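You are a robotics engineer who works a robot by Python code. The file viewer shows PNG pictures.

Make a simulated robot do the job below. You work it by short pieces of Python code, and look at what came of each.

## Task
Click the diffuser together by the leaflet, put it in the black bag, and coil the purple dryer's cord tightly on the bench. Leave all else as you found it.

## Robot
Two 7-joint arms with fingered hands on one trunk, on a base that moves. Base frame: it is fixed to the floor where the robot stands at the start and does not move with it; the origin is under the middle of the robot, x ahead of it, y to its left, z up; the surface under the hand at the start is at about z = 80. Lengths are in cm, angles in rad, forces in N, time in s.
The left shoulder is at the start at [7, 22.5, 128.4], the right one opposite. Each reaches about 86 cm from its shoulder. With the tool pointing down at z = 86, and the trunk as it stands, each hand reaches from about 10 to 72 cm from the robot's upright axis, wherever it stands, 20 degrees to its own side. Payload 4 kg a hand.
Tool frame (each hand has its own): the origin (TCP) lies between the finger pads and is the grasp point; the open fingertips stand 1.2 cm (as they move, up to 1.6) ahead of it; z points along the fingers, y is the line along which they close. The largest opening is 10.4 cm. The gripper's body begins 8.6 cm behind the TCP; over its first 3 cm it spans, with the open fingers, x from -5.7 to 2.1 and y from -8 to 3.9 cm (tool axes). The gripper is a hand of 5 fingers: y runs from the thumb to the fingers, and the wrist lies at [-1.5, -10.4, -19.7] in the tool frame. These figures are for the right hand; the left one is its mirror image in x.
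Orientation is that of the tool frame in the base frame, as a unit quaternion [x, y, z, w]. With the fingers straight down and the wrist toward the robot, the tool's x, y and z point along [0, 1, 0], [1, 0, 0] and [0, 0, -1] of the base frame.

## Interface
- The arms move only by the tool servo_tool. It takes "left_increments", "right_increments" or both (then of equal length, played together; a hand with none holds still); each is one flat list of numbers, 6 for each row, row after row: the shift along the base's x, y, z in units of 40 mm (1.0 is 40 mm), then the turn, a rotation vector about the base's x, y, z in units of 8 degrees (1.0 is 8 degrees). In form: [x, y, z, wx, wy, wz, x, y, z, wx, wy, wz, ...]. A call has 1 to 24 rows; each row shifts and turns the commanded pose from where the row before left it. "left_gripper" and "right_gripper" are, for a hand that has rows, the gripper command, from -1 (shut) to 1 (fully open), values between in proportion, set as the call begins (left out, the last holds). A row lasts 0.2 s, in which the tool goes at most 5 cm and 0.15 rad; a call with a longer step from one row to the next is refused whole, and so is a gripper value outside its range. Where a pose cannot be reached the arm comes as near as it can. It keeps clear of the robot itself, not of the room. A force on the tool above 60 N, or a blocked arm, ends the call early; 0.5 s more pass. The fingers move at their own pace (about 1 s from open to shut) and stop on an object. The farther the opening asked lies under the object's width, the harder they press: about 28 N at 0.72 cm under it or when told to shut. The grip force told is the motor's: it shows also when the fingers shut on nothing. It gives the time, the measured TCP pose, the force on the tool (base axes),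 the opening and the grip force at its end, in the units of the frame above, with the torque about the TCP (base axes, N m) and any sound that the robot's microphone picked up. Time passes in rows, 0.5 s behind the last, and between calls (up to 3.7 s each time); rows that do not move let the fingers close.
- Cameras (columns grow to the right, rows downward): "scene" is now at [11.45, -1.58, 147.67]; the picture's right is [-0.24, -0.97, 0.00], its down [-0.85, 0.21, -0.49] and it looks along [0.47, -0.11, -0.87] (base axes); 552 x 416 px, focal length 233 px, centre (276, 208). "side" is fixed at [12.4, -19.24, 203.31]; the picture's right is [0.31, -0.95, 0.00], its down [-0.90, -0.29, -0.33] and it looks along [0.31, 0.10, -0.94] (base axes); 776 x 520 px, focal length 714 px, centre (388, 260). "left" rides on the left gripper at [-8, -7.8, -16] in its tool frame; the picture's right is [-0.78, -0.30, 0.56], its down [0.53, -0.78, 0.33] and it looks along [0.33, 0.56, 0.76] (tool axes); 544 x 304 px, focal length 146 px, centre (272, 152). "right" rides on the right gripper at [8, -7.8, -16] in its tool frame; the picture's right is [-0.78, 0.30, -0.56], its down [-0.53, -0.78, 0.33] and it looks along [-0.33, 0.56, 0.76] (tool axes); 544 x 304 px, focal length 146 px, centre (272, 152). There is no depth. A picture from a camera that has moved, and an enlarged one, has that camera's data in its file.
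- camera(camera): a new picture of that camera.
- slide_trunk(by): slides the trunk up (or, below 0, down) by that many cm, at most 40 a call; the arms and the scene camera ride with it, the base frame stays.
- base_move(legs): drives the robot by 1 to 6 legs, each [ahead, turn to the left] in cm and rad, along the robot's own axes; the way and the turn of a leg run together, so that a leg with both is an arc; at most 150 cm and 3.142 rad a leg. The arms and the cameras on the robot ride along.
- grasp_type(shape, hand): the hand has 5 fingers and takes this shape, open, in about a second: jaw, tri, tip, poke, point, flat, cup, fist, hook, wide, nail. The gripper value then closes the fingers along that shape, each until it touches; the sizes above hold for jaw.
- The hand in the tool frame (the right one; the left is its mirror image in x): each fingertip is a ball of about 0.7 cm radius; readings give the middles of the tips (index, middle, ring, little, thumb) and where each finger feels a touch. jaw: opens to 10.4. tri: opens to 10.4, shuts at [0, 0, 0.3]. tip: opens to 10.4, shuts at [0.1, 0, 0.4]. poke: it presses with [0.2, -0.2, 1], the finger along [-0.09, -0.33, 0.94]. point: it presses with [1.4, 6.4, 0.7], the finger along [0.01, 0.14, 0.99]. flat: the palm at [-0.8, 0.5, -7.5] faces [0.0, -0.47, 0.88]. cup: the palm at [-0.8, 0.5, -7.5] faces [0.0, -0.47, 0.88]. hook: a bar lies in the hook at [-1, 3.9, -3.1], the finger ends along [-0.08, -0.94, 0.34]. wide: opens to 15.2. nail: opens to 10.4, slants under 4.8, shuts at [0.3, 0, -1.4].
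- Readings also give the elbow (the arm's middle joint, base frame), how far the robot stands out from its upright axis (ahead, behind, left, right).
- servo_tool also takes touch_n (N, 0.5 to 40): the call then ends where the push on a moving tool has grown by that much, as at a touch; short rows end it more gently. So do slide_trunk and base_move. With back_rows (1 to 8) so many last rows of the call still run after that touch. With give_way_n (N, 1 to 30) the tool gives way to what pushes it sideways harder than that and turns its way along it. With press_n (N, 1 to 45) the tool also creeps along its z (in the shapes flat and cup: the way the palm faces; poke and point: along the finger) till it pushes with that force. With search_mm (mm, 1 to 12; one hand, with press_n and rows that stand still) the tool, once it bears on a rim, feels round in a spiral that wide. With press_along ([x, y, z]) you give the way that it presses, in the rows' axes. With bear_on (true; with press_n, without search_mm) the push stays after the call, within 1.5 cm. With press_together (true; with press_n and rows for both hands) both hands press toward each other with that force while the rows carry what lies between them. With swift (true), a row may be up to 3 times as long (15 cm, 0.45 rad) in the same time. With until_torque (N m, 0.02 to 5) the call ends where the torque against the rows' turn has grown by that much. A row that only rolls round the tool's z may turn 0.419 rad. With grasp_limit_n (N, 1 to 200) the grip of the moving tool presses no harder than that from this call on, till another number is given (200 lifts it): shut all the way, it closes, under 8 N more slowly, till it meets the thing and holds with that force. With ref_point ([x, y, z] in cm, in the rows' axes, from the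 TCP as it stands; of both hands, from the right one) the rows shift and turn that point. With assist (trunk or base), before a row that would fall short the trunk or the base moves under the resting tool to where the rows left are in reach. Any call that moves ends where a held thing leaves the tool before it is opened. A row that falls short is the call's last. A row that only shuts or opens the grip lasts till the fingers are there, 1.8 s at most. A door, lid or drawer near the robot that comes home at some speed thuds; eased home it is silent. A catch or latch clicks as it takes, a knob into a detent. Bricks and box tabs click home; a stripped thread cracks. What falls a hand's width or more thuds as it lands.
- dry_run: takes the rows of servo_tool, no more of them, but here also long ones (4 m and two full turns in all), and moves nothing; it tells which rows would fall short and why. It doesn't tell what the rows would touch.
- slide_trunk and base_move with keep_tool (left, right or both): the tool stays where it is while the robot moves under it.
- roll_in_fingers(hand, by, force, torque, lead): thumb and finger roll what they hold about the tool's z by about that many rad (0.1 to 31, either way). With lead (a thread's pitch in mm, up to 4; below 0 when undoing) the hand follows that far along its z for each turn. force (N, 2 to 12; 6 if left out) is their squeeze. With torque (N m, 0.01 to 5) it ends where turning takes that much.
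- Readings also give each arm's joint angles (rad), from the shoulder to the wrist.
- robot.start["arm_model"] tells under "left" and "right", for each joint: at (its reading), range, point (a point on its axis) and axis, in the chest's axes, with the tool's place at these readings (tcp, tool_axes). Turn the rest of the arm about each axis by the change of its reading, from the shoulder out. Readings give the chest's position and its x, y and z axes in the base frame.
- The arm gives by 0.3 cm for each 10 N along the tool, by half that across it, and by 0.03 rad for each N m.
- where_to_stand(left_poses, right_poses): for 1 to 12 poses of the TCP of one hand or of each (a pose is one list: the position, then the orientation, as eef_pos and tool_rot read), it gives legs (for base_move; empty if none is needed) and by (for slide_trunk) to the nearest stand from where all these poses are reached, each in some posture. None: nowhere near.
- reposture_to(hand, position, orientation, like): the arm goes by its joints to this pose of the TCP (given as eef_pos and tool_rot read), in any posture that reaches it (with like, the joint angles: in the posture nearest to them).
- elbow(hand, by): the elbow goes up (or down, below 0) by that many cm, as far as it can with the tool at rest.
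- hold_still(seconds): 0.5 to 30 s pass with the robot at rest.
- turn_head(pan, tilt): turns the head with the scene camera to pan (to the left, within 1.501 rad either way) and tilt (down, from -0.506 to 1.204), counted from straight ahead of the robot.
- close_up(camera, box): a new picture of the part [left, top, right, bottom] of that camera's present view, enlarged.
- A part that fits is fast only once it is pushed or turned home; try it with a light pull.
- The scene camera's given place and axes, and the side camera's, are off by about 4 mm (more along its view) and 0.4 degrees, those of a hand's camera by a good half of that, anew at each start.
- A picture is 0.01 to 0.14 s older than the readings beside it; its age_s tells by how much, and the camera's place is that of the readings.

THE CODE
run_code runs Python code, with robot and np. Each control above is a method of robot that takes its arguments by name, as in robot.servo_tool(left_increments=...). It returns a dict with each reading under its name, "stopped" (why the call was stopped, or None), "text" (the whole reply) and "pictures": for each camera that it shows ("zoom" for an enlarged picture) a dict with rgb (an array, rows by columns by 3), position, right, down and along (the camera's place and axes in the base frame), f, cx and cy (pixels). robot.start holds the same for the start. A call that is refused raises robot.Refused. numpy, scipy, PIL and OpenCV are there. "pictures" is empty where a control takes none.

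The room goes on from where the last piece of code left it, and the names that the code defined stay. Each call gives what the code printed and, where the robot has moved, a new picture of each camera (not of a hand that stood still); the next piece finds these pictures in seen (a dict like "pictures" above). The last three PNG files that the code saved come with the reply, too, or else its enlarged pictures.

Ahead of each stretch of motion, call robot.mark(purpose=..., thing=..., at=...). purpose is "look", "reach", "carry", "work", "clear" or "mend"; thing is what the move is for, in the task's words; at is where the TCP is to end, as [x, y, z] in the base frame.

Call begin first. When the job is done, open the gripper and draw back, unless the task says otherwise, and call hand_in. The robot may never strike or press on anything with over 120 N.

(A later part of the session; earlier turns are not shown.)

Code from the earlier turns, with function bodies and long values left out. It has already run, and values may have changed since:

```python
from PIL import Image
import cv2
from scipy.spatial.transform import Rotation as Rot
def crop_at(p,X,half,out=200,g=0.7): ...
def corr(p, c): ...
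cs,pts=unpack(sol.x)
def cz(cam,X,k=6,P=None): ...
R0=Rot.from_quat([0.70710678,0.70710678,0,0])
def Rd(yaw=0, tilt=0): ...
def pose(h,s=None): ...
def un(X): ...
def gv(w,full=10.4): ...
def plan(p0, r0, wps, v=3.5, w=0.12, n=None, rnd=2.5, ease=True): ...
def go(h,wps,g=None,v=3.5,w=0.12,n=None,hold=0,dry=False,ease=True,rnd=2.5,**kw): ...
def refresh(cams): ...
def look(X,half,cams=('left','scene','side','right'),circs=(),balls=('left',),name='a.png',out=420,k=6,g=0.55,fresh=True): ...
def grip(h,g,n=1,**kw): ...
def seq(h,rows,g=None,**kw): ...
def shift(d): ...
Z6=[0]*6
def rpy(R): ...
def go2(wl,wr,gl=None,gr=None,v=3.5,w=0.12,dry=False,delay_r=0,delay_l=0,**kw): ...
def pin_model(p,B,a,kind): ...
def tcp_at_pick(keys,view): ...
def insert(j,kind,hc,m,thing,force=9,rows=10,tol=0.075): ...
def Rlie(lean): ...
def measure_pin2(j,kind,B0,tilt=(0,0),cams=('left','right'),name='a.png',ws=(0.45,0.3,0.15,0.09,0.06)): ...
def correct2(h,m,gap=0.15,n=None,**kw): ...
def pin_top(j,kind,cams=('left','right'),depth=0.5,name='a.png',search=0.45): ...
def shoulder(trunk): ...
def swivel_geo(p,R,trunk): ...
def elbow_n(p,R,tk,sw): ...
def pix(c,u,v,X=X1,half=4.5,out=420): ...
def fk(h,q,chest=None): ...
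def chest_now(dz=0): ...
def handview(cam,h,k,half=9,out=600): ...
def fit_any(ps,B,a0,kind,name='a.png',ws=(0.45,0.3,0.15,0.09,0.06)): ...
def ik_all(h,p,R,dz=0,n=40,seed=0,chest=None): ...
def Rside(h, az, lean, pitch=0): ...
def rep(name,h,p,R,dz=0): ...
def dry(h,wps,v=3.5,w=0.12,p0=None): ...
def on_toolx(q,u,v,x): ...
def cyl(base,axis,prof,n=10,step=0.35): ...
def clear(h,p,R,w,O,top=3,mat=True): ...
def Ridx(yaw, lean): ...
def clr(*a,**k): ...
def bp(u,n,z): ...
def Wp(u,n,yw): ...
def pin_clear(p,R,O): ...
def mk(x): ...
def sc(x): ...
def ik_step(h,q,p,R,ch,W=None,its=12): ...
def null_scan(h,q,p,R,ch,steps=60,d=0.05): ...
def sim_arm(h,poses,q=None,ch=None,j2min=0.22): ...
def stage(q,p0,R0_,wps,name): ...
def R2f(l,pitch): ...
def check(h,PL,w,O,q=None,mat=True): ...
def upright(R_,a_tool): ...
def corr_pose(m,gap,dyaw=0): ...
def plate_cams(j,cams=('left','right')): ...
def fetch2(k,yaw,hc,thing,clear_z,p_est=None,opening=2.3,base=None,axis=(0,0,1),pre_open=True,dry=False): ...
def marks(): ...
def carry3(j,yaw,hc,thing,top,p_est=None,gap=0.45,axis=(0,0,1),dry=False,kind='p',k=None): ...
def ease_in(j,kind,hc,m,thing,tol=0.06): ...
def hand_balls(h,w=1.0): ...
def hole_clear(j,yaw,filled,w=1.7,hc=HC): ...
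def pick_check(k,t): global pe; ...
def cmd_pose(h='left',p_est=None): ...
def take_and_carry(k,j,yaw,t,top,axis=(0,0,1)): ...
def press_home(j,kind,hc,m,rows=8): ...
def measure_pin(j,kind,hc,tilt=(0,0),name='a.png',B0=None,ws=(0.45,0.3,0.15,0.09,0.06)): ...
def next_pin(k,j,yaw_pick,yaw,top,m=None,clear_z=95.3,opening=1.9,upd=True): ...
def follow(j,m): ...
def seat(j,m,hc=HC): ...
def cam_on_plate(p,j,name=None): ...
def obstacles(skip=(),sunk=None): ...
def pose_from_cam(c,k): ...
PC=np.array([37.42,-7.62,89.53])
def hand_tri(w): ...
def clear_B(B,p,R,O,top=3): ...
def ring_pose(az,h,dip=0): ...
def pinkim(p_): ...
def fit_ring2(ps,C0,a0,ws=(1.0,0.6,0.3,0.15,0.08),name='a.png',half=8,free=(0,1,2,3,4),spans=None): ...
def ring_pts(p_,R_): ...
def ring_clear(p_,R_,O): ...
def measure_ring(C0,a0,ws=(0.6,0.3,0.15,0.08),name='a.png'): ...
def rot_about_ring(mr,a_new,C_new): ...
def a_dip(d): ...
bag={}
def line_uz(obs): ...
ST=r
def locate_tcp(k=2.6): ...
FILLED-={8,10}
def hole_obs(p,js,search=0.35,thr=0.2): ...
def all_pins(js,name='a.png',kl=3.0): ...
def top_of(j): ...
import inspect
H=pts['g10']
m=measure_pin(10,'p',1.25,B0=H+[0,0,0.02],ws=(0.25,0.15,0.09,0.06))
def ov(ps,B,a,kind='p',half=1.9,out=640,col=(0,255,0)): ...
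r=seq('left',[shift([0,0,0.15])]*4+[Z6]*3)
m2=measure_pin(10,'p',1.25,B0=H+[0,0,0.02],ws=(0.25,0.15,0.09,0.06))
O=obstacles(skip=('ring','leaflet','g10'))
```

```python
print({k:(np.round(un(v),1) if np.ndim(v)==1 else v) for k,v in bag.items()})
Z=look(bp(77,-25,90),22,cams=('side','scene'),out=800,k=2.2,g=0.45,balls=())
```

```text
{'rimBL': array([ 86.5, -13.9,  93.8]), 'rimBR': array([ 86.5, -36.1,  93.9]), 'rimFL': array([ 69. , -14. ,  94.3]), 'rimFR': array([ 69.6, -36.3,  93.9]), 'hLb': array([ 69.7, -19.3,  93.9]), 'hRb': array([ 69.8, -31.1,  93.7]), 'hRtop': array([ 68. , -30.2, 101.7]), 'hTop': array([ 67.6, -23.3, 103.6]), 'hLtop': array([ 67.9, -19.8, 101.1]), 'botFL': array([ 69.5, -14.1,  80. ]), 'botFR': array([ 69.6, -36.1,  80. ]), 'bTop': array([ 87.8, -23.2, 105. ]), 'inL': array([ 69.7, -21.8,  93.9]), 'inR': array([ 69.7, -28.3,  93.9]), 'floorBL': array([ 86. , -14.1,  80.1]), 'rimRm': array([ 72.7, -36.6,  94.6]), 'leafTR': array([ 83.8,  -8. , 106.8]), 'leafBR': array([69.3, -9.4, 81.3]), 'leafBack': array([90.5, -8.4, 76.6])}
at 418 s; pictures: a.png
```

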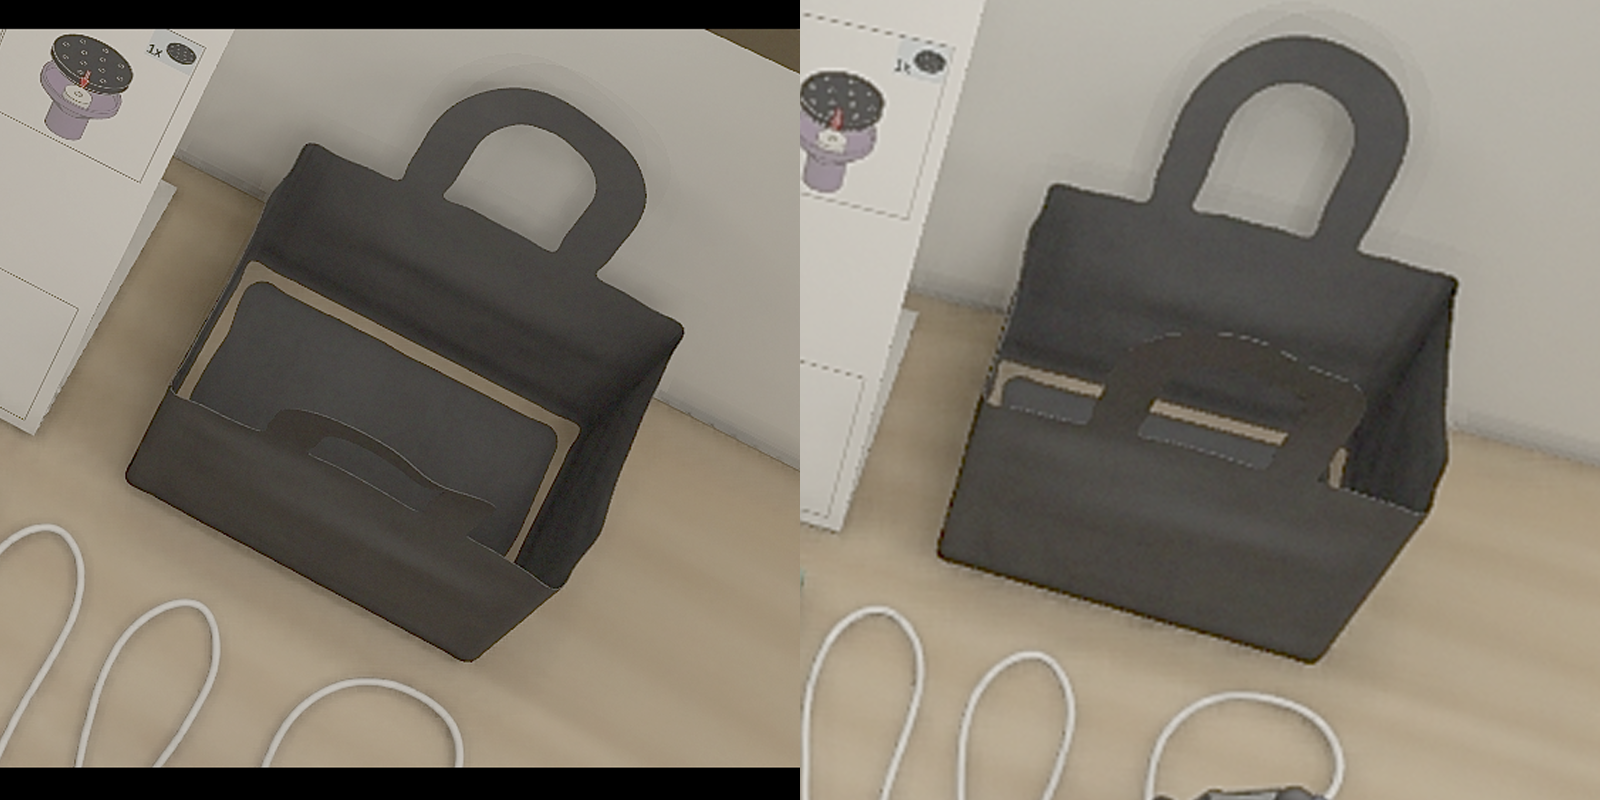

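```python
def seg(a,b,st=0.7):
    a=np.array(a,float);b=np.array(b,float); n=max(1,int(np.linalg.norm(b-a)/st)); return [a+(b-a)*i/n for i in range(n+1)]
def poly(P,st=0.7): return np.array([q for a,b in zip(P[:-1],P[1:]) for q in seg(a,b,st)])
def bagobs():
    Ob={}
    W=[]
    for z in np.arange(81,94.3,1.1):
        W.append(poly([bp(69.5,-14,z),bp(86.3,-14,z),bp(86.3,-36.1,z),bp(69.6,-36.2,z),bp(69.5,-14,z)]))
    Ob['bagwall']=np.vstack(W)
    def handle(u0,u1,top):
        out=[]
        for ro in (5.9,4.6,3.3):
            P=[bp(u0,-25.2+ro,94)]+[bp(u0+(u1-u0)*((top-5.9+ro*np.sin(t))-94)/(top-94),-25.2+ro*np.cos(t),top-5.9+ro*np.sin(t)) for t in np.linspace(0,np.pi,9)]+[bp(u0,-25.2-ro,94)]
            out.append(poly(P))
        return np.vstack(out)
    Ob['hfront']=handle(69.7,67.6,104.6); Ob['hback']=handle(86.5,87.8,105.3)
    Ob['leaflet']=np.array([bp(69.3+(z-81)*14.5/25.8,n,z) for n in np.arange(-8.3,34,0.8) for z in np.arange(81,107.2,0.8)])
    Ob['shelf']=np.array([bp(u,n,137.5) for u in np.arange(67,92,1.5) for n in np.arange(-50,30,1.5)])
    return Ob
OB=bagobs()
def diff_pts(base):
    return np.vstack([cyl(base,[0,0,1],[[0,2.3],[4.2,2.4],[7.4,5.9],[8.9,6.0],[8.95,4.7],[12.3,4.5]],n=28,step=0.8)])
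from scipy.spatial import cKDTree
TR={k:cKDTree(v) for k,v in OB.items()}
def cl_all(p,R,w=4.4,diff=True):
    B=hand_balls('left',w); C=R.apply(B[:,:3])+p; out={}
    for k,t in TR.items():
        d=t.query(C)[0]-B[:,3]; out[k]=round(float(d.min()),1)
        if diff: out['D'+k]=round(float(t.query(diff_pts(p-[0,0,9.95]))[0].min()),1)
    return out
BASE=np.array(ST['robot x, y, heading'])
def turned(th,dz=0):
    c,A=chest_now(dz); Z=Rot.from_euler('z',th); b=np.array([BASE[0],BASE[1],0]); return b+Z.apply(c-b),Z.as_matrix()@A
for yb in (-30,-45,-60,-75,-90,-105):
    for (u,n) in ((78,-25),(78,-22),(78,-28)):
        R_=Rd(yb-12.6,0); o={}
        for z in np.arange(90.2,109,1.5):
            c=cl_all(bp(u,n,z),R_)
            for k,v in c.items(): o[k]=min(o.get(k,99),v)
        ik=ik_all('left',bp(u,n,90.2),R_,turned(-np.pi/4)) if False else None
        print(yb,u,n,{k:v for k,v in o.items() if v<4})
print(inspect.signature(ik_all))
```

```text
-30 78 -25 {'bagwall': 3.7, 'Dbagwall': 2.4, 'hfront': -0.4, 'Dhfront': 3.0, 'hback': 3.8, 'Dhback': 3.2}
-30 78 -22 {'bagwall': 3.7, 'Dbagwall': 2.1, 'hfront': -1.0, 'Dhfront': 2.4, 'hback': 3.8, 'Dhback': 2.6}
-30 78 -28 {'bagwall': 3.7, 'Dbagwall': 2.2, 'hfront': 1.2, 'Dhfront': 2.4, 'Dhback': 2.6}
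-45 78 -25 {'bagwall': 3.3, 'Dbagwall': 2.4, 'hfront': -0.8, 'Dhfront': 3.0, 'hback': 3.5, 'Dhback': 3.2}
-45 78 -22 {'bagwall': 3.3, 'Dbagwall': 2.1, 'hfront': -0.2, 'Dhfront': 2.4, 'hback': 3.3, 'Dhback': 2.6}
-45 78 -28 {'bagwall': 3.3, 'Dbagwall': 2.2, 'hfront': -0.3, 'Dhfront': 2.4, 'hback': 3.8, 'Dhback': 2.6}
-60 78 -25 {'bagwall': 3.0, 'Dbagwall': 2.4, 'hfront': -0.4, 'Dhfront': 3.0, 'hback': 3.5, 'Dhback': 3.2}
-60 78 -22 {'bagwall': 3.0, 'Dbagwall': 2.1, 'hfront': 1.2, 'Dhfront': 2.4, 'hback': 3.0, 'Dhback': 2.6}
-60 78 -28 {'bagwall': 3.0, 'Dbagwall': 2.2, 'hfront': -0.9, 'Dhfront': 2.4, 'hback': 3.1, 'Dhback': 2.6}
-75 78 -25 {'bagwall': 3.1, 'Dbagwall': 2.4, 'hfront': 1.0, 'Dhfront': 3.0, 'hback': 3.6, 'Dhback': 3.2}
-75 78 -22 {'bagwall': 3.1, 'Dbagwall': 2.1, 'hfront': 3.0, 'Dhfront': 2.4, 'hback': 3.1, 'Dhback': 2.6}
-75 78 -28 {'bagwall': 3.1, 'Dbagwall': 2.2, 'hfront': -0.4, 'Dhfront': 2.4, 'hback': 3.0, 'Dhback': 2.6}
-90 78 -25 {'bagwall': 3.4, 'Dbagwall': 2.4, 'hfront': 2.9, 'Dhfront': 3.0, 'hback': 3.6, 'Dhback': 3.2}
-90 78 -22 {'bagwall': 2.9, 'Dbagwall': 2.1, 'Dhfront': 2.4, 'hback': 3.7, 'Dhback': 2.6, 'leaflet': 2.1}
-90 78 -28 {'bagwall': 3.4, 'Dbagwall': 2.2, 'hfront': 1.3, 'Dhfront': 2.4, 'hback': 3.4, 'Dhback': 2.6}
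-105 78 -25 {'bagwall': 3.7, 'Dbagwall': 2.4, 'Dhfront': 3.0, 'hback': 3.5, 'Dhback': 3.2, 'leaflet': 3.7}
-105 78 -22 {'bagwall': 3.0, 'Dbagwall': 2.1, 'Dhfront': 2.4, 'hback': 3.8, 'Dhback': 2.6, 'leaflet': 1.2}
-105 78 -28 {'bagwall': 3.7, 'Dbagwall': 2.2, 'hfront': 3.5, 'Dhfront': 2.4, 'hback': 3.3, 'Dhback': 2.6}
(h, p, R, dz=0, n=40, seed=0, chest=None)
at 418 s; pictures: none, as the robot has not moved
```

```python
p,R=pose('left')
R1=Rd(-5,0); top=np.array([PC[0],PC[1],108.6])
PL=plan(PC+[0,0,1.6],R1,[(top,R1)],v=2)
q1,E=sim_arm('left',PL); print('lift: elbow n max',E[:,1].max().round(1),E[-1].round(1),q1.round(2))
for th in (-45,):
  for dz in (0,-7):
    ch=turned(np.radians(th),dz); Z=Rot.from_euler('z',th,degrees=True); b=np.array([BASE[0],BASE[1],0])
    p2=b+Z.apply(top-b)+[0,0,dz]; R2=Z*R1; print('after turn',un(p2))
    Rb=Rd(-80-12.6,0)
    wps=[(bp(64,-38,108.6),Rd(-60-12.6,0)),(bp(74,-37.5,108.6),Rd(-72-12.6,0)),(bp(78,-27,108.6),Rb),(bp(78,-24,104),Rb),(bp(78,-24,90.2),Rb)]
    PL=plan(p2,R2,wps,v=2); q2,E=sim_arm('left',PL,q1,ch)
    o={}
    for a,b_ in PL:
        for k,v in cl_all(a,b_).items(): o[k]=min(o.get(k,99),v)
    print(th,dz,'ik err',E[:,3].max().round(2),'q end',q2.round(2),'elbow z max',E[:,2].max().round(1),'elbow end',E[-1].round(1),{k:v for k,v in o.items() if v<6})
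    print(E[::4].round(1))
print([j['range'] for j in robot.start['arm_model']['left']['joints']] if 'joints' in robot.start['arm_model']['left'] else robot.start['arm_model']['left'])
```

```text
lift: elbow n max 16.7 [ 13.   14.2 104.3   0.6] [ 0.16  0.29 -0.35  2.51  0.   -2.01  0.55]
after turn [ 39.43 -31.99 108.6 ]
-45 0 ik err 0.02 q end [ 0.81  0.6   0.03  0.43  1.03 -1.17 -1.38] elbow z max 119.9 elbow end [ 48.2  -7.7 118.2   0. ] {'bagwall': 3.2, 'Dbagwall': 2.4, 'hfront': 2.2, 'Dhfront': 2.6, 'hback': 3.7, 'Dhback': 2.8, 'leaflet': 4.4, 'shelf': 5.0}
[[ 31.5  -4.7 104.5   0. ]
 [ 35.2  -4.8 106.1   0. ]
 [ 39.   -5.8 108.4   0. ]
 [ 42.7  -7.8 111.4   0. ]
 [ 46.4  -9.7 115.8   0. ]
 [ 48.5  -8.5 118.7   0. ]
 [ 49.2  -5.4 119.7   0. ]
 [ 48.   -4.6 117.7   0. ]
 [ 47.8  -6.7 117.5   0. ]]
after turn [ 39.43 -31.99 101.6 ]
-45 -7 ik err 0.11 q end [ 0.73  0.63  0.1   0.76  0.97 -1.35 -1.17] elbow z max 115.5 elbow end [ 47.6  -5.6 110.1   0. ] {'bagwall': 3.2, 'Dbagwall': 2.4, 'hfront': 2.2, 'Dhfront': 2.6, 'hback': 3.7, 'Dhback': 2.8, 'leaflet': 4.4, 'shelf': 5.0}
[[ 31.7  -4.9  97.5   0.1]
 [ 36.3  -6.6  99.6   0. ]
 [ 40.6  -8.3 102.6   0. ]
 [ 44.5 -10.2 106.6   0. ]
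 [ 47.8 -11.4 111.1   0. ]
 [ 49.8 -10.  114.4   0. ]
 [ 50.4  -6.5 115.2   0. ]
 [ 48.9  -4.7 112.2   0. ]
 [ 47.7  -5.3 110.3   0. ]]
{'at': [0.2145, 0.06929, -0.36268, 2.40995, -0.09774, -1.9806, 0.3194], 'range': [[-1.15192, 2.96706], [-0.40143, 2.56563], [-2.56563, 2.56563], [0.03491, 2.51327], [-2.86234, 2.86234], [-2.00713, 2.00713], [-3.00197, 3.00197]], 'point': [[6.98, 15.51, 0.01], [6.98, 22.51, 0.01], [9.09, 23.19, -9.64], [15.83, 24.08, -31.81], [22.0, 20.79, -24.5], [31.61, 14.72, -6.74], [34.92, 14.72, -11.13]], 'axis': [[0.0, -1.0, 0.0001], [0.977, 0.0, 0.213], [-0.2125, -0.0692, 0.9747], [-0.3329, -0.9327, -0.1388], [-0.4556, 0.288, -0.8423], [-0.2507, -0.9494, -0.189], [-0.6019, 0.0, 0.7986]], 'slides': [False, False, False, False, False, False, False], 'tcp': [42.05, 13.22, -26.46], 'tool_axes': [[0.0, 1.0, 0.0], [1.0, 0.0, 0.0001], [0.0001, 0.0, -1.0]]}
at 418 s; pictures: none, as the robot has not moved
```

```python
p,R=pose('left')
robot.mark(purpose='reach',thing='diffuser',at=[37.5,-7.5,91.2])
r=seq('left',[shift([0,0,-0.25])]*2)
r=seq('left',[Z6,shift([0,0,0.8]),shift([0,0,1.2])],g=gv(1.5))
r=seq('left',[shift([0.7,0,0.05]),shift([0.7,0,0]),shift([0.3,0,-0.2])],g=gv(5.0))
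pe,Re=locate_tcp(); print(pose('left')[0],r['left_fingertips'])
Z=look(PC+[0,0,1.5],6,cams=('left','right'),out=600,k=3.5)
```

```text
left t 418.6 pos [35.7  -7.4  91.67] rpy [-1.02  1.26 -4.63] F [-1.0, 0.1, -0.7] M [0.01, 0.01, 0.02] w 0.43 grip 2.6 elbow(un) [  0.48  16.68 104.99]
   >> left_touch: [[-0.09, 0.45, 0.59], -, -, -, [-0.01, -0.5, 0.37]] | left joints allow a turn about the tool's z of: [4.887, -1.047] | stops so far: 1
left t 420.4 pos [35.76 -7.58 93.57] rpy [-1.02  1.26 -4.63] F [-0.3, 0.4, 0.2] M [-0.03, 0.02, -0.02] w 1.73 grip 0.0 elbow(un) [  1.14  16.96 104.85]
   >> left joints allow a turn about the tool's z of: [4.887, -1.047] | stops so far: 1
left t 421.3 pos [37.43 -7.46 93.43] rpy [-1.02  1.26 -4.63] F [0.3, 0.2, 0.2] M [-0.04, 0.03, 0.01] w 4.98 grip 0.0 elbow(un) [  2.61  16.94 104.6 ]
   >> left joints allow a turn about the tool's z of: [4.538, -1.047] | stops so far: 1
tcp in plate frame [0.05 0.08 3.71] [-0.2   0.62 -4.11] 342 579
[37.43 -7.46 93.43] [[-0.04, 3.17, 0.4], [0.84, -0.37, -4.73], [2.54, -0.7, -5.54], [3.6, -0.95, -6.25], [0.01, -3.2, 0.28]]
at 421 s; pictures: scene, left, side, b.png, a.png
```

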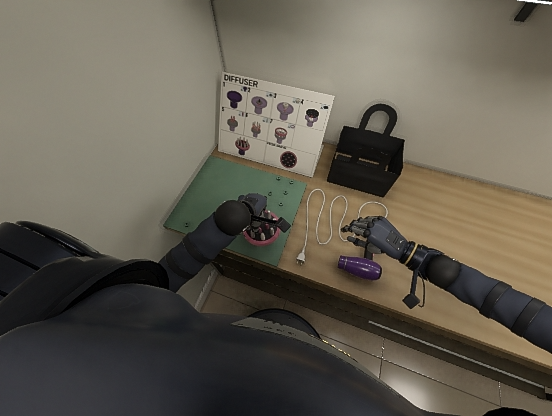

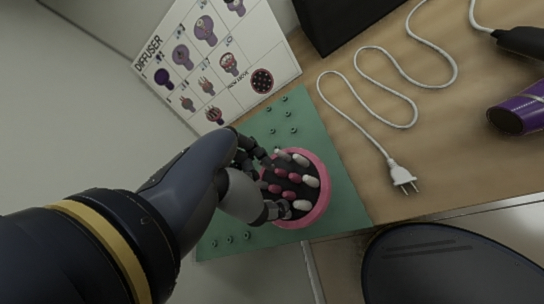

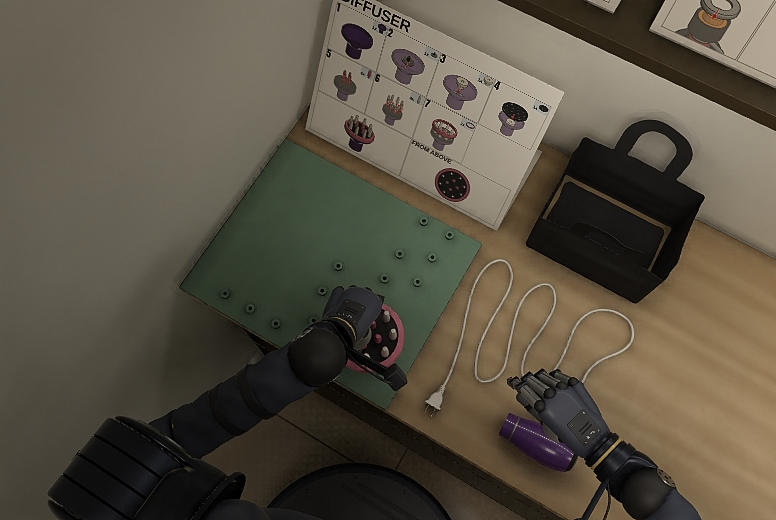

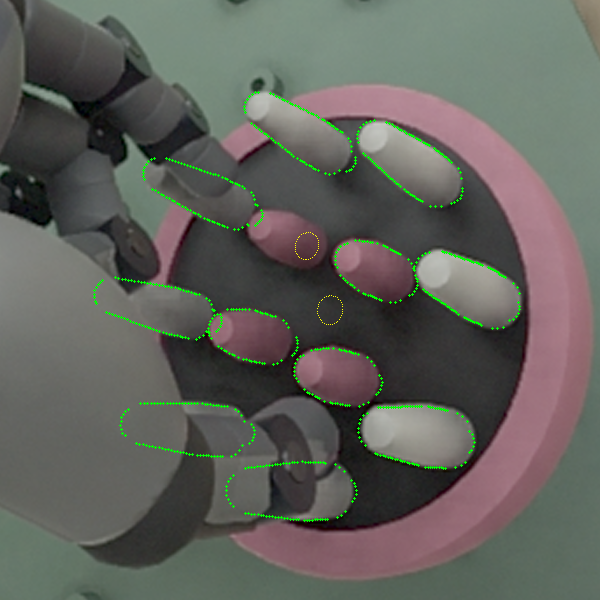

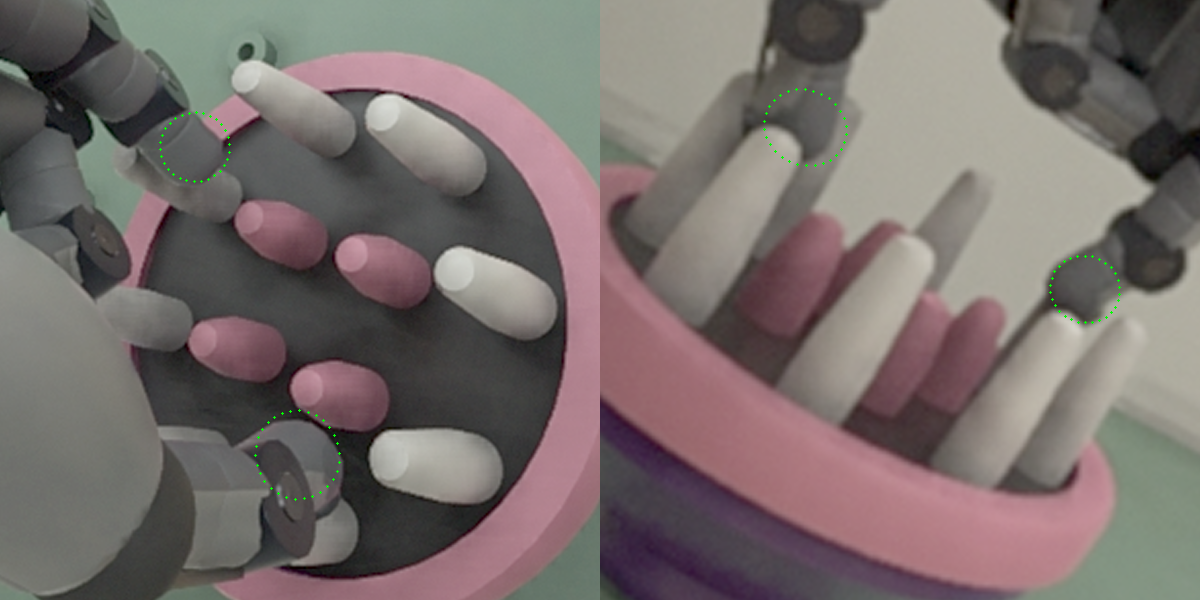

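```python
p,R=pose('left')
rot=[0,0,np.radians(-1.6)/np.radians(8)]
r=seq('left',[list(np.array([-0.04,-0.03,-0.9])/4)+rot,shift([0,0,-0.8]),shift([0,0,-0.45]),shift([0,0,-0.2])],touch_n=2.5)
if not r['stopped']:
    r=grip('left',-1,n=1,grasp_limit_n=3.5)
    print(r['left_fingertips'])
    FILLED.add(8)
    pe,Re=locate_tcp()
    Z=look(PC+[0,0,1.5],6,cams=('left','right'),out=600,k=3.5)
```

```text
left t 423.2 pos [37.37 -7.63 91.26] rpy [-0.97  1.33 -6.42] F [-0.1, -0.4, 0.1] M [0.02, -0.06, -0.02] w 5.0 grip 0.0 elbow(un) [  1.98  17.01 104.76]
   >> left_touch: [-, [1.4, 3.6, -2.27], -, -, -] | left joints allow a turn about the tool's z of: [4.538, -1.047] | stops so far: 1 | stopped in row 4 (left hand): the force on the tool changed by as much as was asked; the commanded pose now lies on the row's line, as far along as the tool got
   STOPPED: stopped in row 4 (left hand): the force on the tool changed by as much as was asked; the commanded pose now lies on the row's line, as far along as the tool got
at 423 s; pictures: scene, left, side
```

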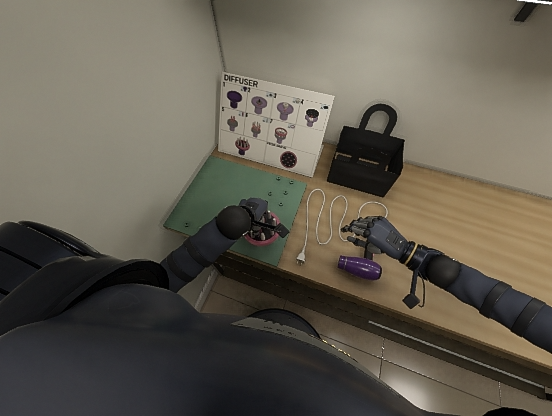

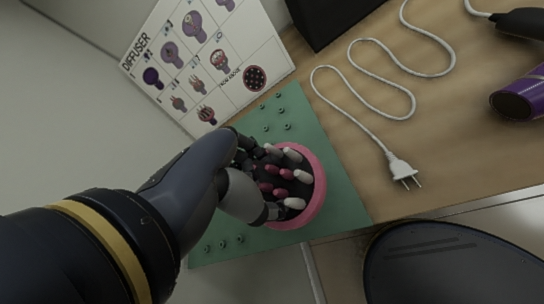

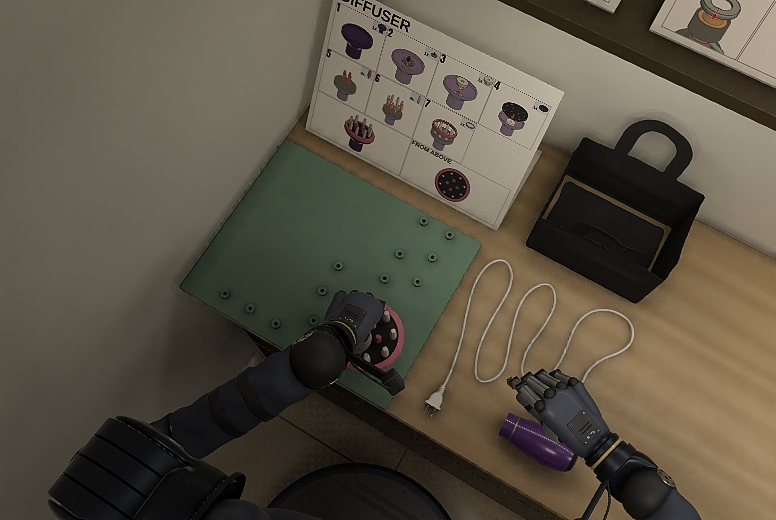

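```python
r=grip('left',-1,n=1,grasp_limit_n=3.5)
print(r['left_fingertips'])
FILLED.add(8)
pe,Re=locate_tcp()
Z=look(PC+[0,0,1.5],6,cams=('left','right'),out=600,k=3.5)
```

```text
left t 428.4 pos [37.38 -7.61 91.27] rpy [-0.98  1.49 -6.42] F [-0.4, 0.4, 1.5] M [0.02, -0.02, 0.03] w 4.26 grip 4.1 elbow(un) [  1.98  17.01 104.76]
   >> left_mean force: [0.34, 0.45, 1.67] | left_touch: [[-0.02, 2.29, 0.4], -, -, -, [-0.05, -2.12, 0.39]] | right_mean force: [0.05, 0.01, -0.05] | left joints allow a turn about the tool's z of: [4.538, -1.047] | stops so far: 1
[[-0.03, 2.8, 0.45], [0.91, -0.42, -5.41], [2.48, -0.6, -6.1], [3.62, -0.65, -6.73], [-0.01, -2.8, 0.31]]
tcp in plate frame [0.03 0.03 1.58] [ 0.22  0.42 -5.75] 311 502
at 431 s; pictures: scene, left, side, b.png, a.png
```

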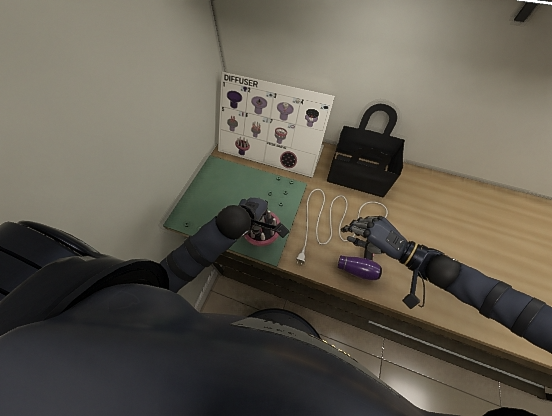

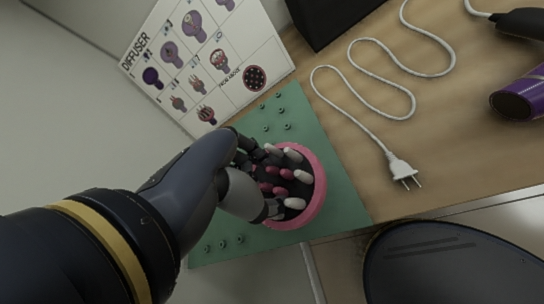

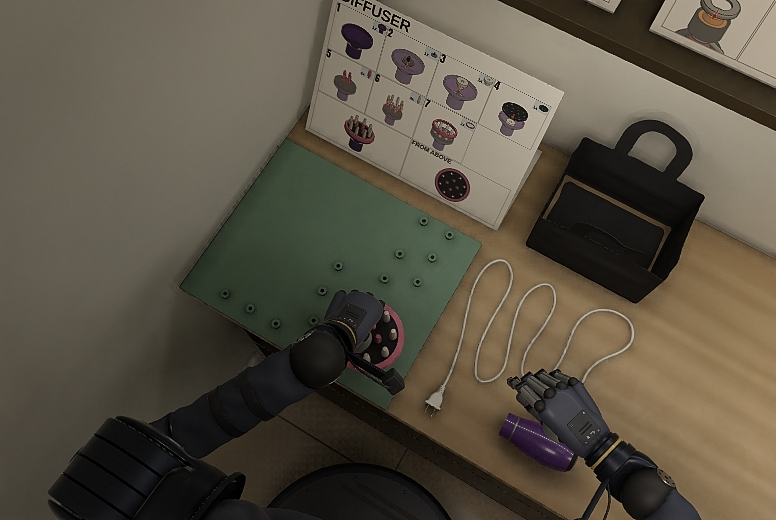

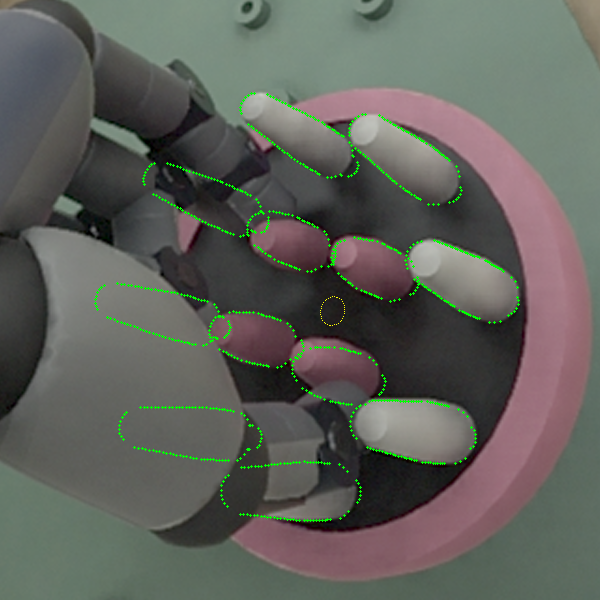

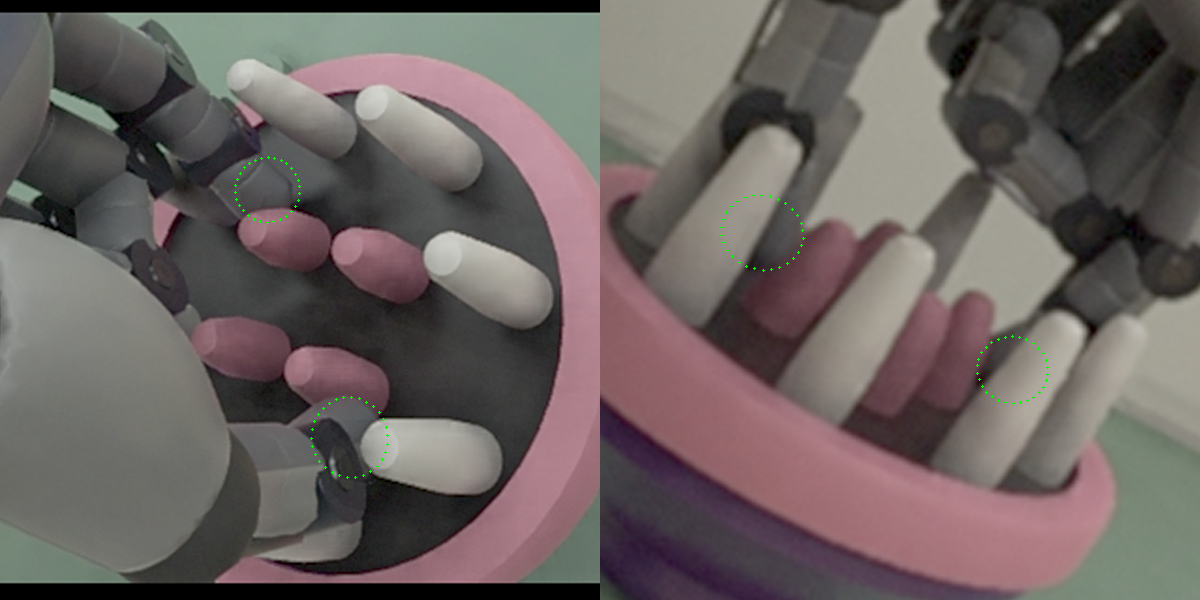

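```python
def shots(js=(8,10)):
    refresh(['left','right'])
    pw=cz('left',PC+[0,0,1],3.0); xl,n1,n2=cam_on_plate(pw,-1); pw2=cz('right',PC+[0,0,1.5],5.5); xr,m1,m2=cam_on_plate(pw2,-1)
    return {j:[corr(cz('left',pts['g%d'%j]+[0,0,1.5],6),xl),corr(cz('right',pts['g%d'%j]+[0,0,1.5],6),xr)] for j in js}
S4=shots()
r=grip('left',-1,n=2,grasp_limit_n=1)
print(r['left_fingertips'])
S1=shots()
Image.fromarray(np.vstack([np.hstack([ov(S[j],pts['g%d'%j],[0,0,1],out=420) for j in (8,10)]) for S in (S4,S1)])).save('a.png')
```

```text
left t 438.7 pos [37.39 -7.63 91.29] rpy [-0.98  1.49 -6.5 ] F [0.3, 0.2, 2.2] M [-0.02, 0.03, 0.0] w 4.1 grip 1.2 elbow(un) [  2.07  17.12 104.87]
   >> left_mean force: [0.35, 0.35, 1.91] | left_touch: [[-0.03, 2.34, 0.6], -, -, -, [0.08, -2.18, 0.32]] | right_mean force: [-0.21, -0.04, -0.06] | left joints allow a turn about the tool's z of: [4.538, -1.047] | stops so far: 1
[[-0.03, 2.8, 0.45], [0.9, -0.38, -5.24], [2.48, -0.6, -5.86], [3.71, -0.85, -6.49], [-0.01, -2.8, 0.31]]
at 443 s; pictures: scene, side, a.png
```

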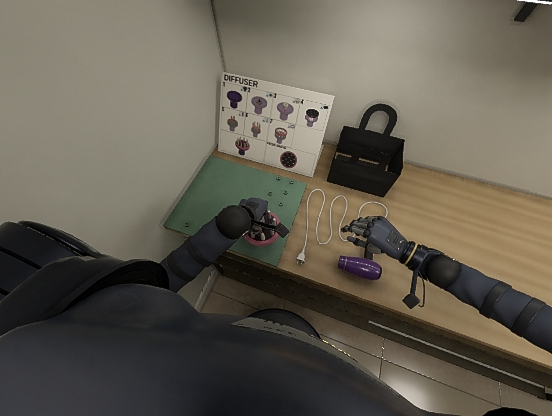

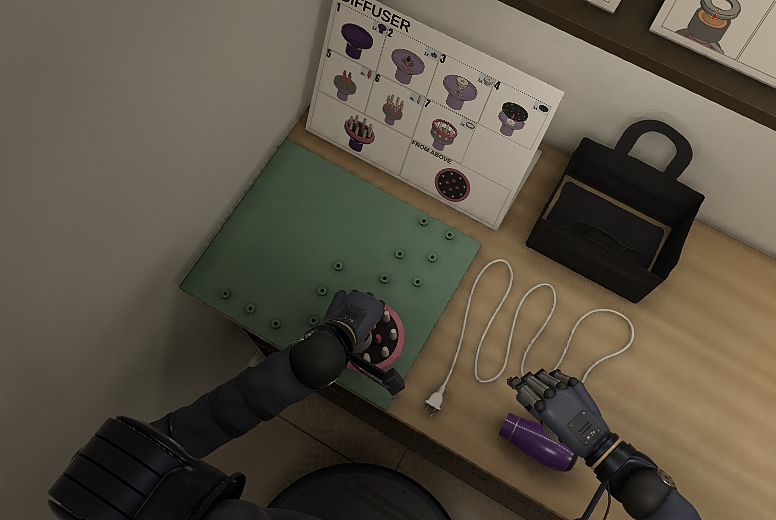

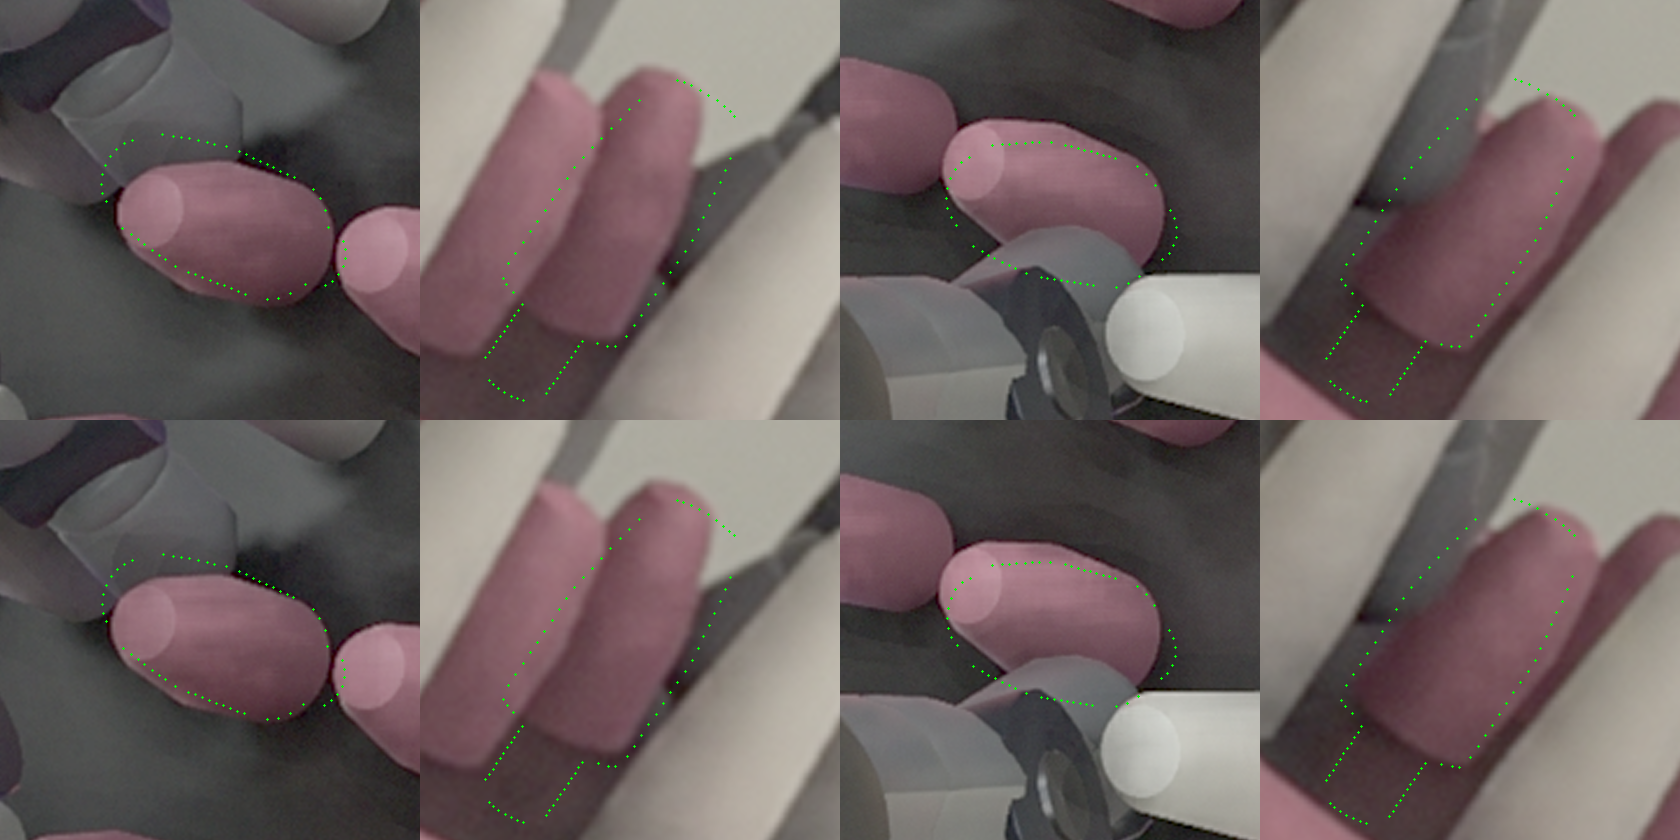

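```python
robot.mark(purpose='mend',thing='pink pins of the diffuser',at=list(map(float,pose('left')[0]+[0,0,0.3])))
r=seq('left',[shift([0,0,0.15])]*2,g=gv(5.0))
S0=shots()
Image.fromarray(np.vstack([np.hstack([ov(S[j],pts['g%d'%j],[0,0,1],out=420) for j in (8,10)]) for S in (S1,S0)])).save('a.png')
```

```text
left t 444.2 pos [37.35 -7.65 91.61] rpy [-0.98  1.49 -6.42] F [0.1, -0.2, -0.6] M [-0.04, -0.02, 0.02] w 4.84 grip 0.2 elbow(un) [  2.07  17.12 104.87]
   >> left joints allow a turn about the tool's z of: [4.538, -1.047] | stops so far: 1
at 444 s; pictures: scene, left, side, a.png
```

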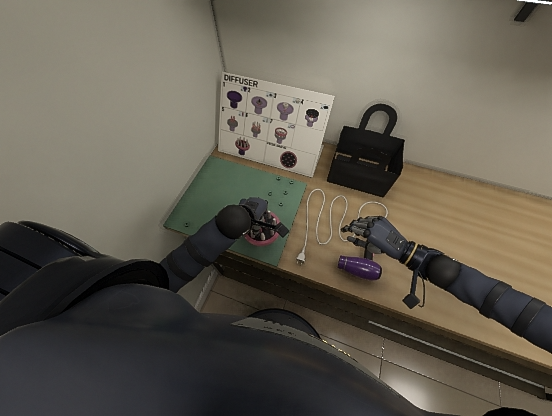

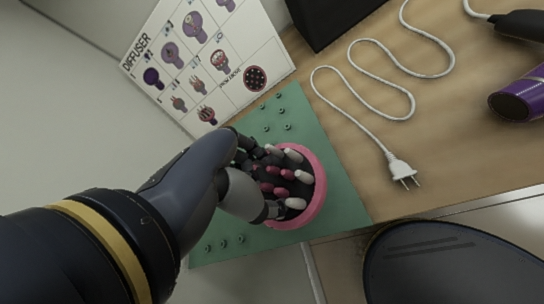

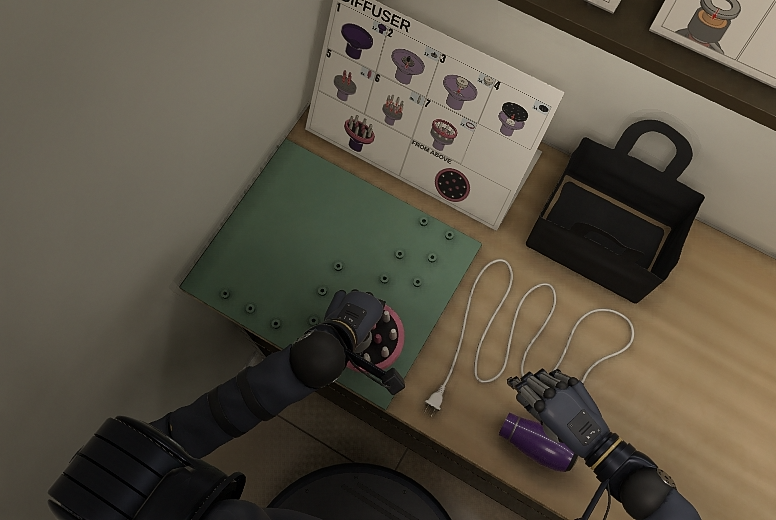

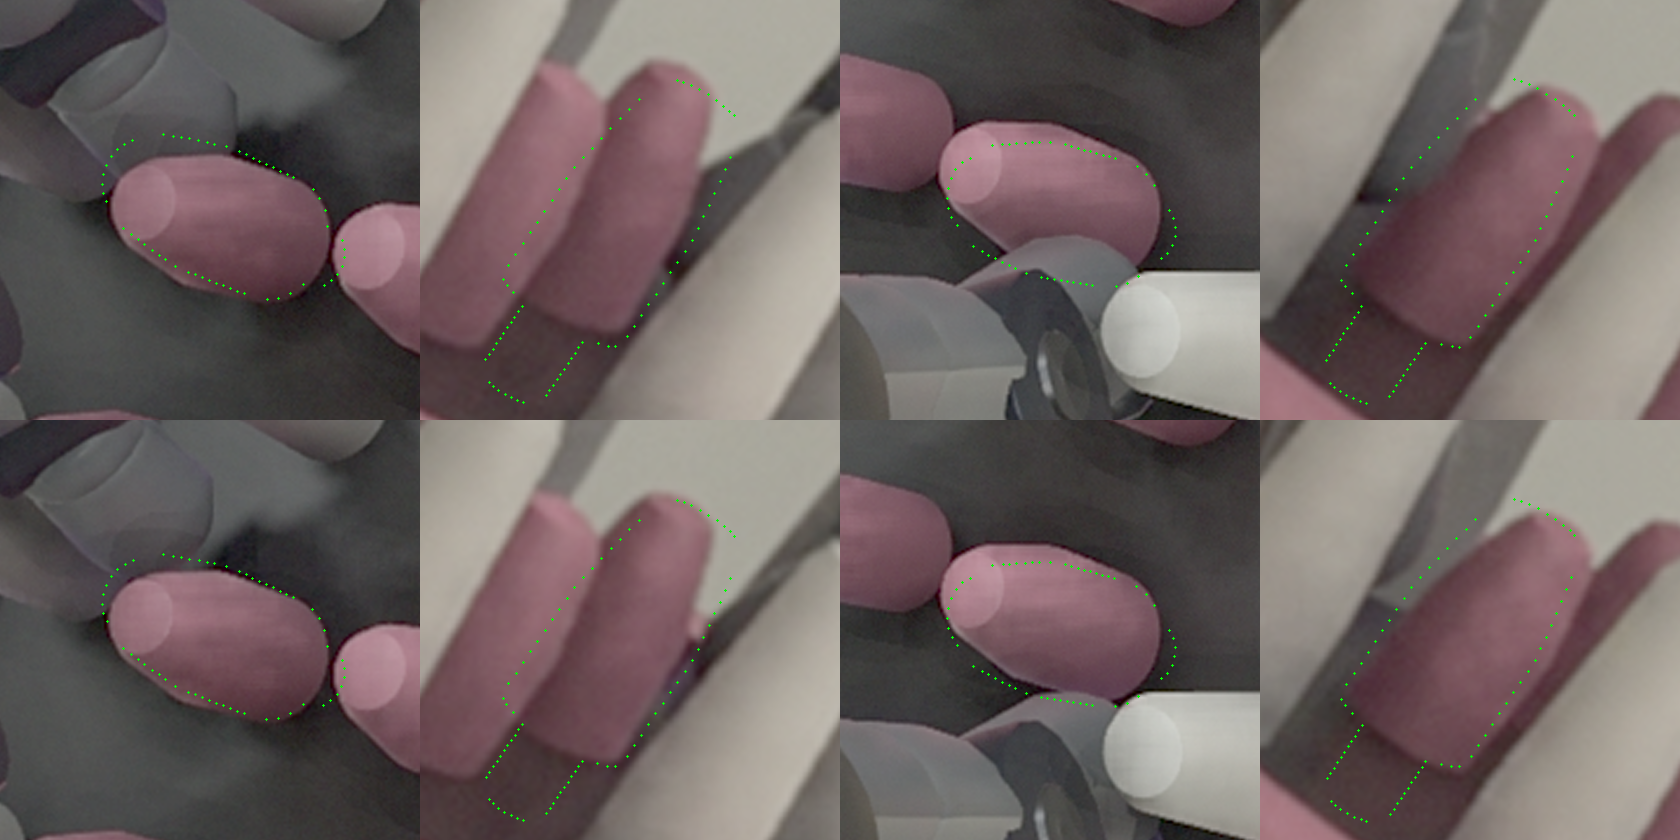

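```python
pr,Rr=pose('right'); print(rpy(Rr), (Rr*R0.inv()).as_euler('ZYX',degrees=True))
def Rp(yaw,pitch): return Rot.from_euler('z',yaw,degrees=True)*Rot.from_euler('y',-pitch,degrees=True)*R0
print((Rp(60,45)*Rr.inv()).magnitude())
RH=Rp(75,45); POKE=np.array([0.2,-0.2,1.0]); FD=np.array([-0.09,-0.33,0.94])
a=np.radians(-96); C_=PC+[5.45*np.cos(a),5.45*np.sin(a),0.33]
ball=POKE-0.62*FD
tH=C_+[0,0,0.62]-RH.apply(ball); print(tH, RH.apply(FD))
go('right',[(tH+[-0.6,-2.5,3.0],RH),(tH+[0,0,0.9],RH)],dry=True)
```

```text
[ -0.28 -44.84  60.27] [ 60.27 -44.84  -0.28]
0.004545657500923007
[ 37.02 -13.39  90.77] [ 0.2   0.39 -0.9 ]
8 every row is in reach
right fingertips at the last pose, as now bent (base frame): [[37.4, -12.0, 92.6], [36.9, -17.1, 94.7], [38.3, -18.3, 95.1], [39.2, -19.1, 95.5], [36.7, -14.5, 90.2]]
at 444 s; pictures: scene, side
```

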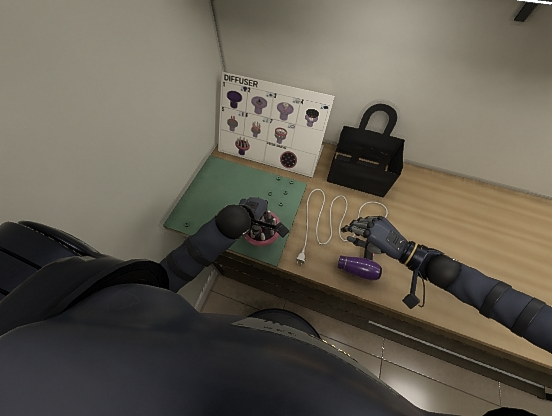

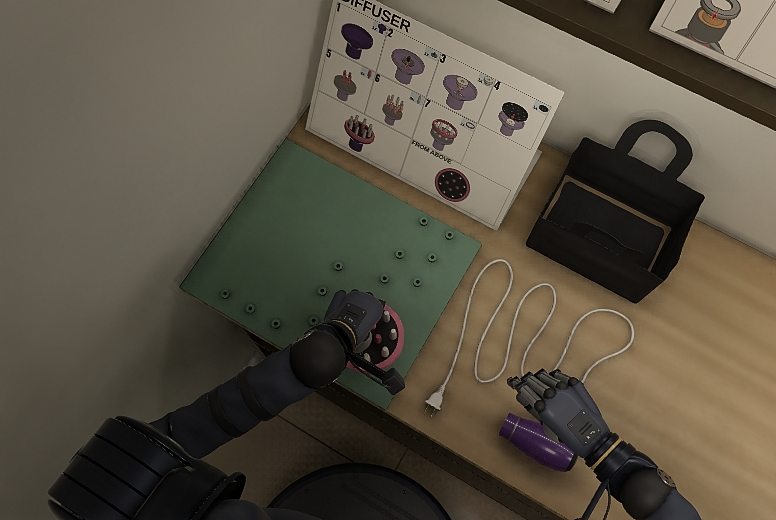

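```python
C_=PC+[5.25*np.cos(a),5.25*np.sin(a),0.33]; tH=C_+[0,0,0.62]-RH.apply(ball)
robot.mark(purpose='mend',thing='diffuser (steady it, re-seat the pink pins)',at=list(map(float,tH)))
r=robot.grasp_type(shape='poke',hand='right'); ST=r; print(r['right_fingertips'],r['right_gripper_width'])
p,R=pose('left')
r=go2([(p+[0,0,2.0],R),(p+[-0.6,0.06,2.0],R)],[(tH+[-0.7,-3.0,2.6],RH),(tH+[0,0,1.1],RH)],v=3.0)
print(r['right_fingertips'])
Z=look(C_+[0,0,1],5,cams=('left','right','side'),out=520,k=3.5,balls=('right',),circs=[(*PC[:2],89.86,5.25)])
```

```text
[[0.19, 0.61, 0.48], [-0.88, -0.29, -4.15], [-2.55, -0.67, -5.23], [-3.85, -0.85, -5.67], [0.94, 0.07, -3.95]] 0.0
left t 448.0 pos [36.88 -7.44 93.54] rpy [-0.98  1.49 -6.42] F [0.3, 0.1, 0.7] M [-0.01, 0.05, -0.02] w 5.02 grip 0.0 elbow(un) [  1.62  17.05 104.84]
right t 448.0 pos [ 37.01 -13.25  91.89] rpy [  0.12 -45.2   74.76] F [0.0, 0.1, -0.4] M [0.03, 0.0, -0.03] w 0.0 grip 0.1 elbow(un) [ 28.68 -50.35 113.81]
   >> left joints allow a turn about the tool's z of: [4.538, -1.047] | right joints allow a turn about the tool's z of: [1.745, -4.189] | stops so far: 1
[[0.19, 0.0, 0.34], [-0.88, -0.35, -4.68], [-2.53, -0.7, -5.4], [-3.62, -0.84, -6.04], [0.61, -0.31, -4.11]]
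at 448 s; pictures: scene, right, left, side, a.png
```

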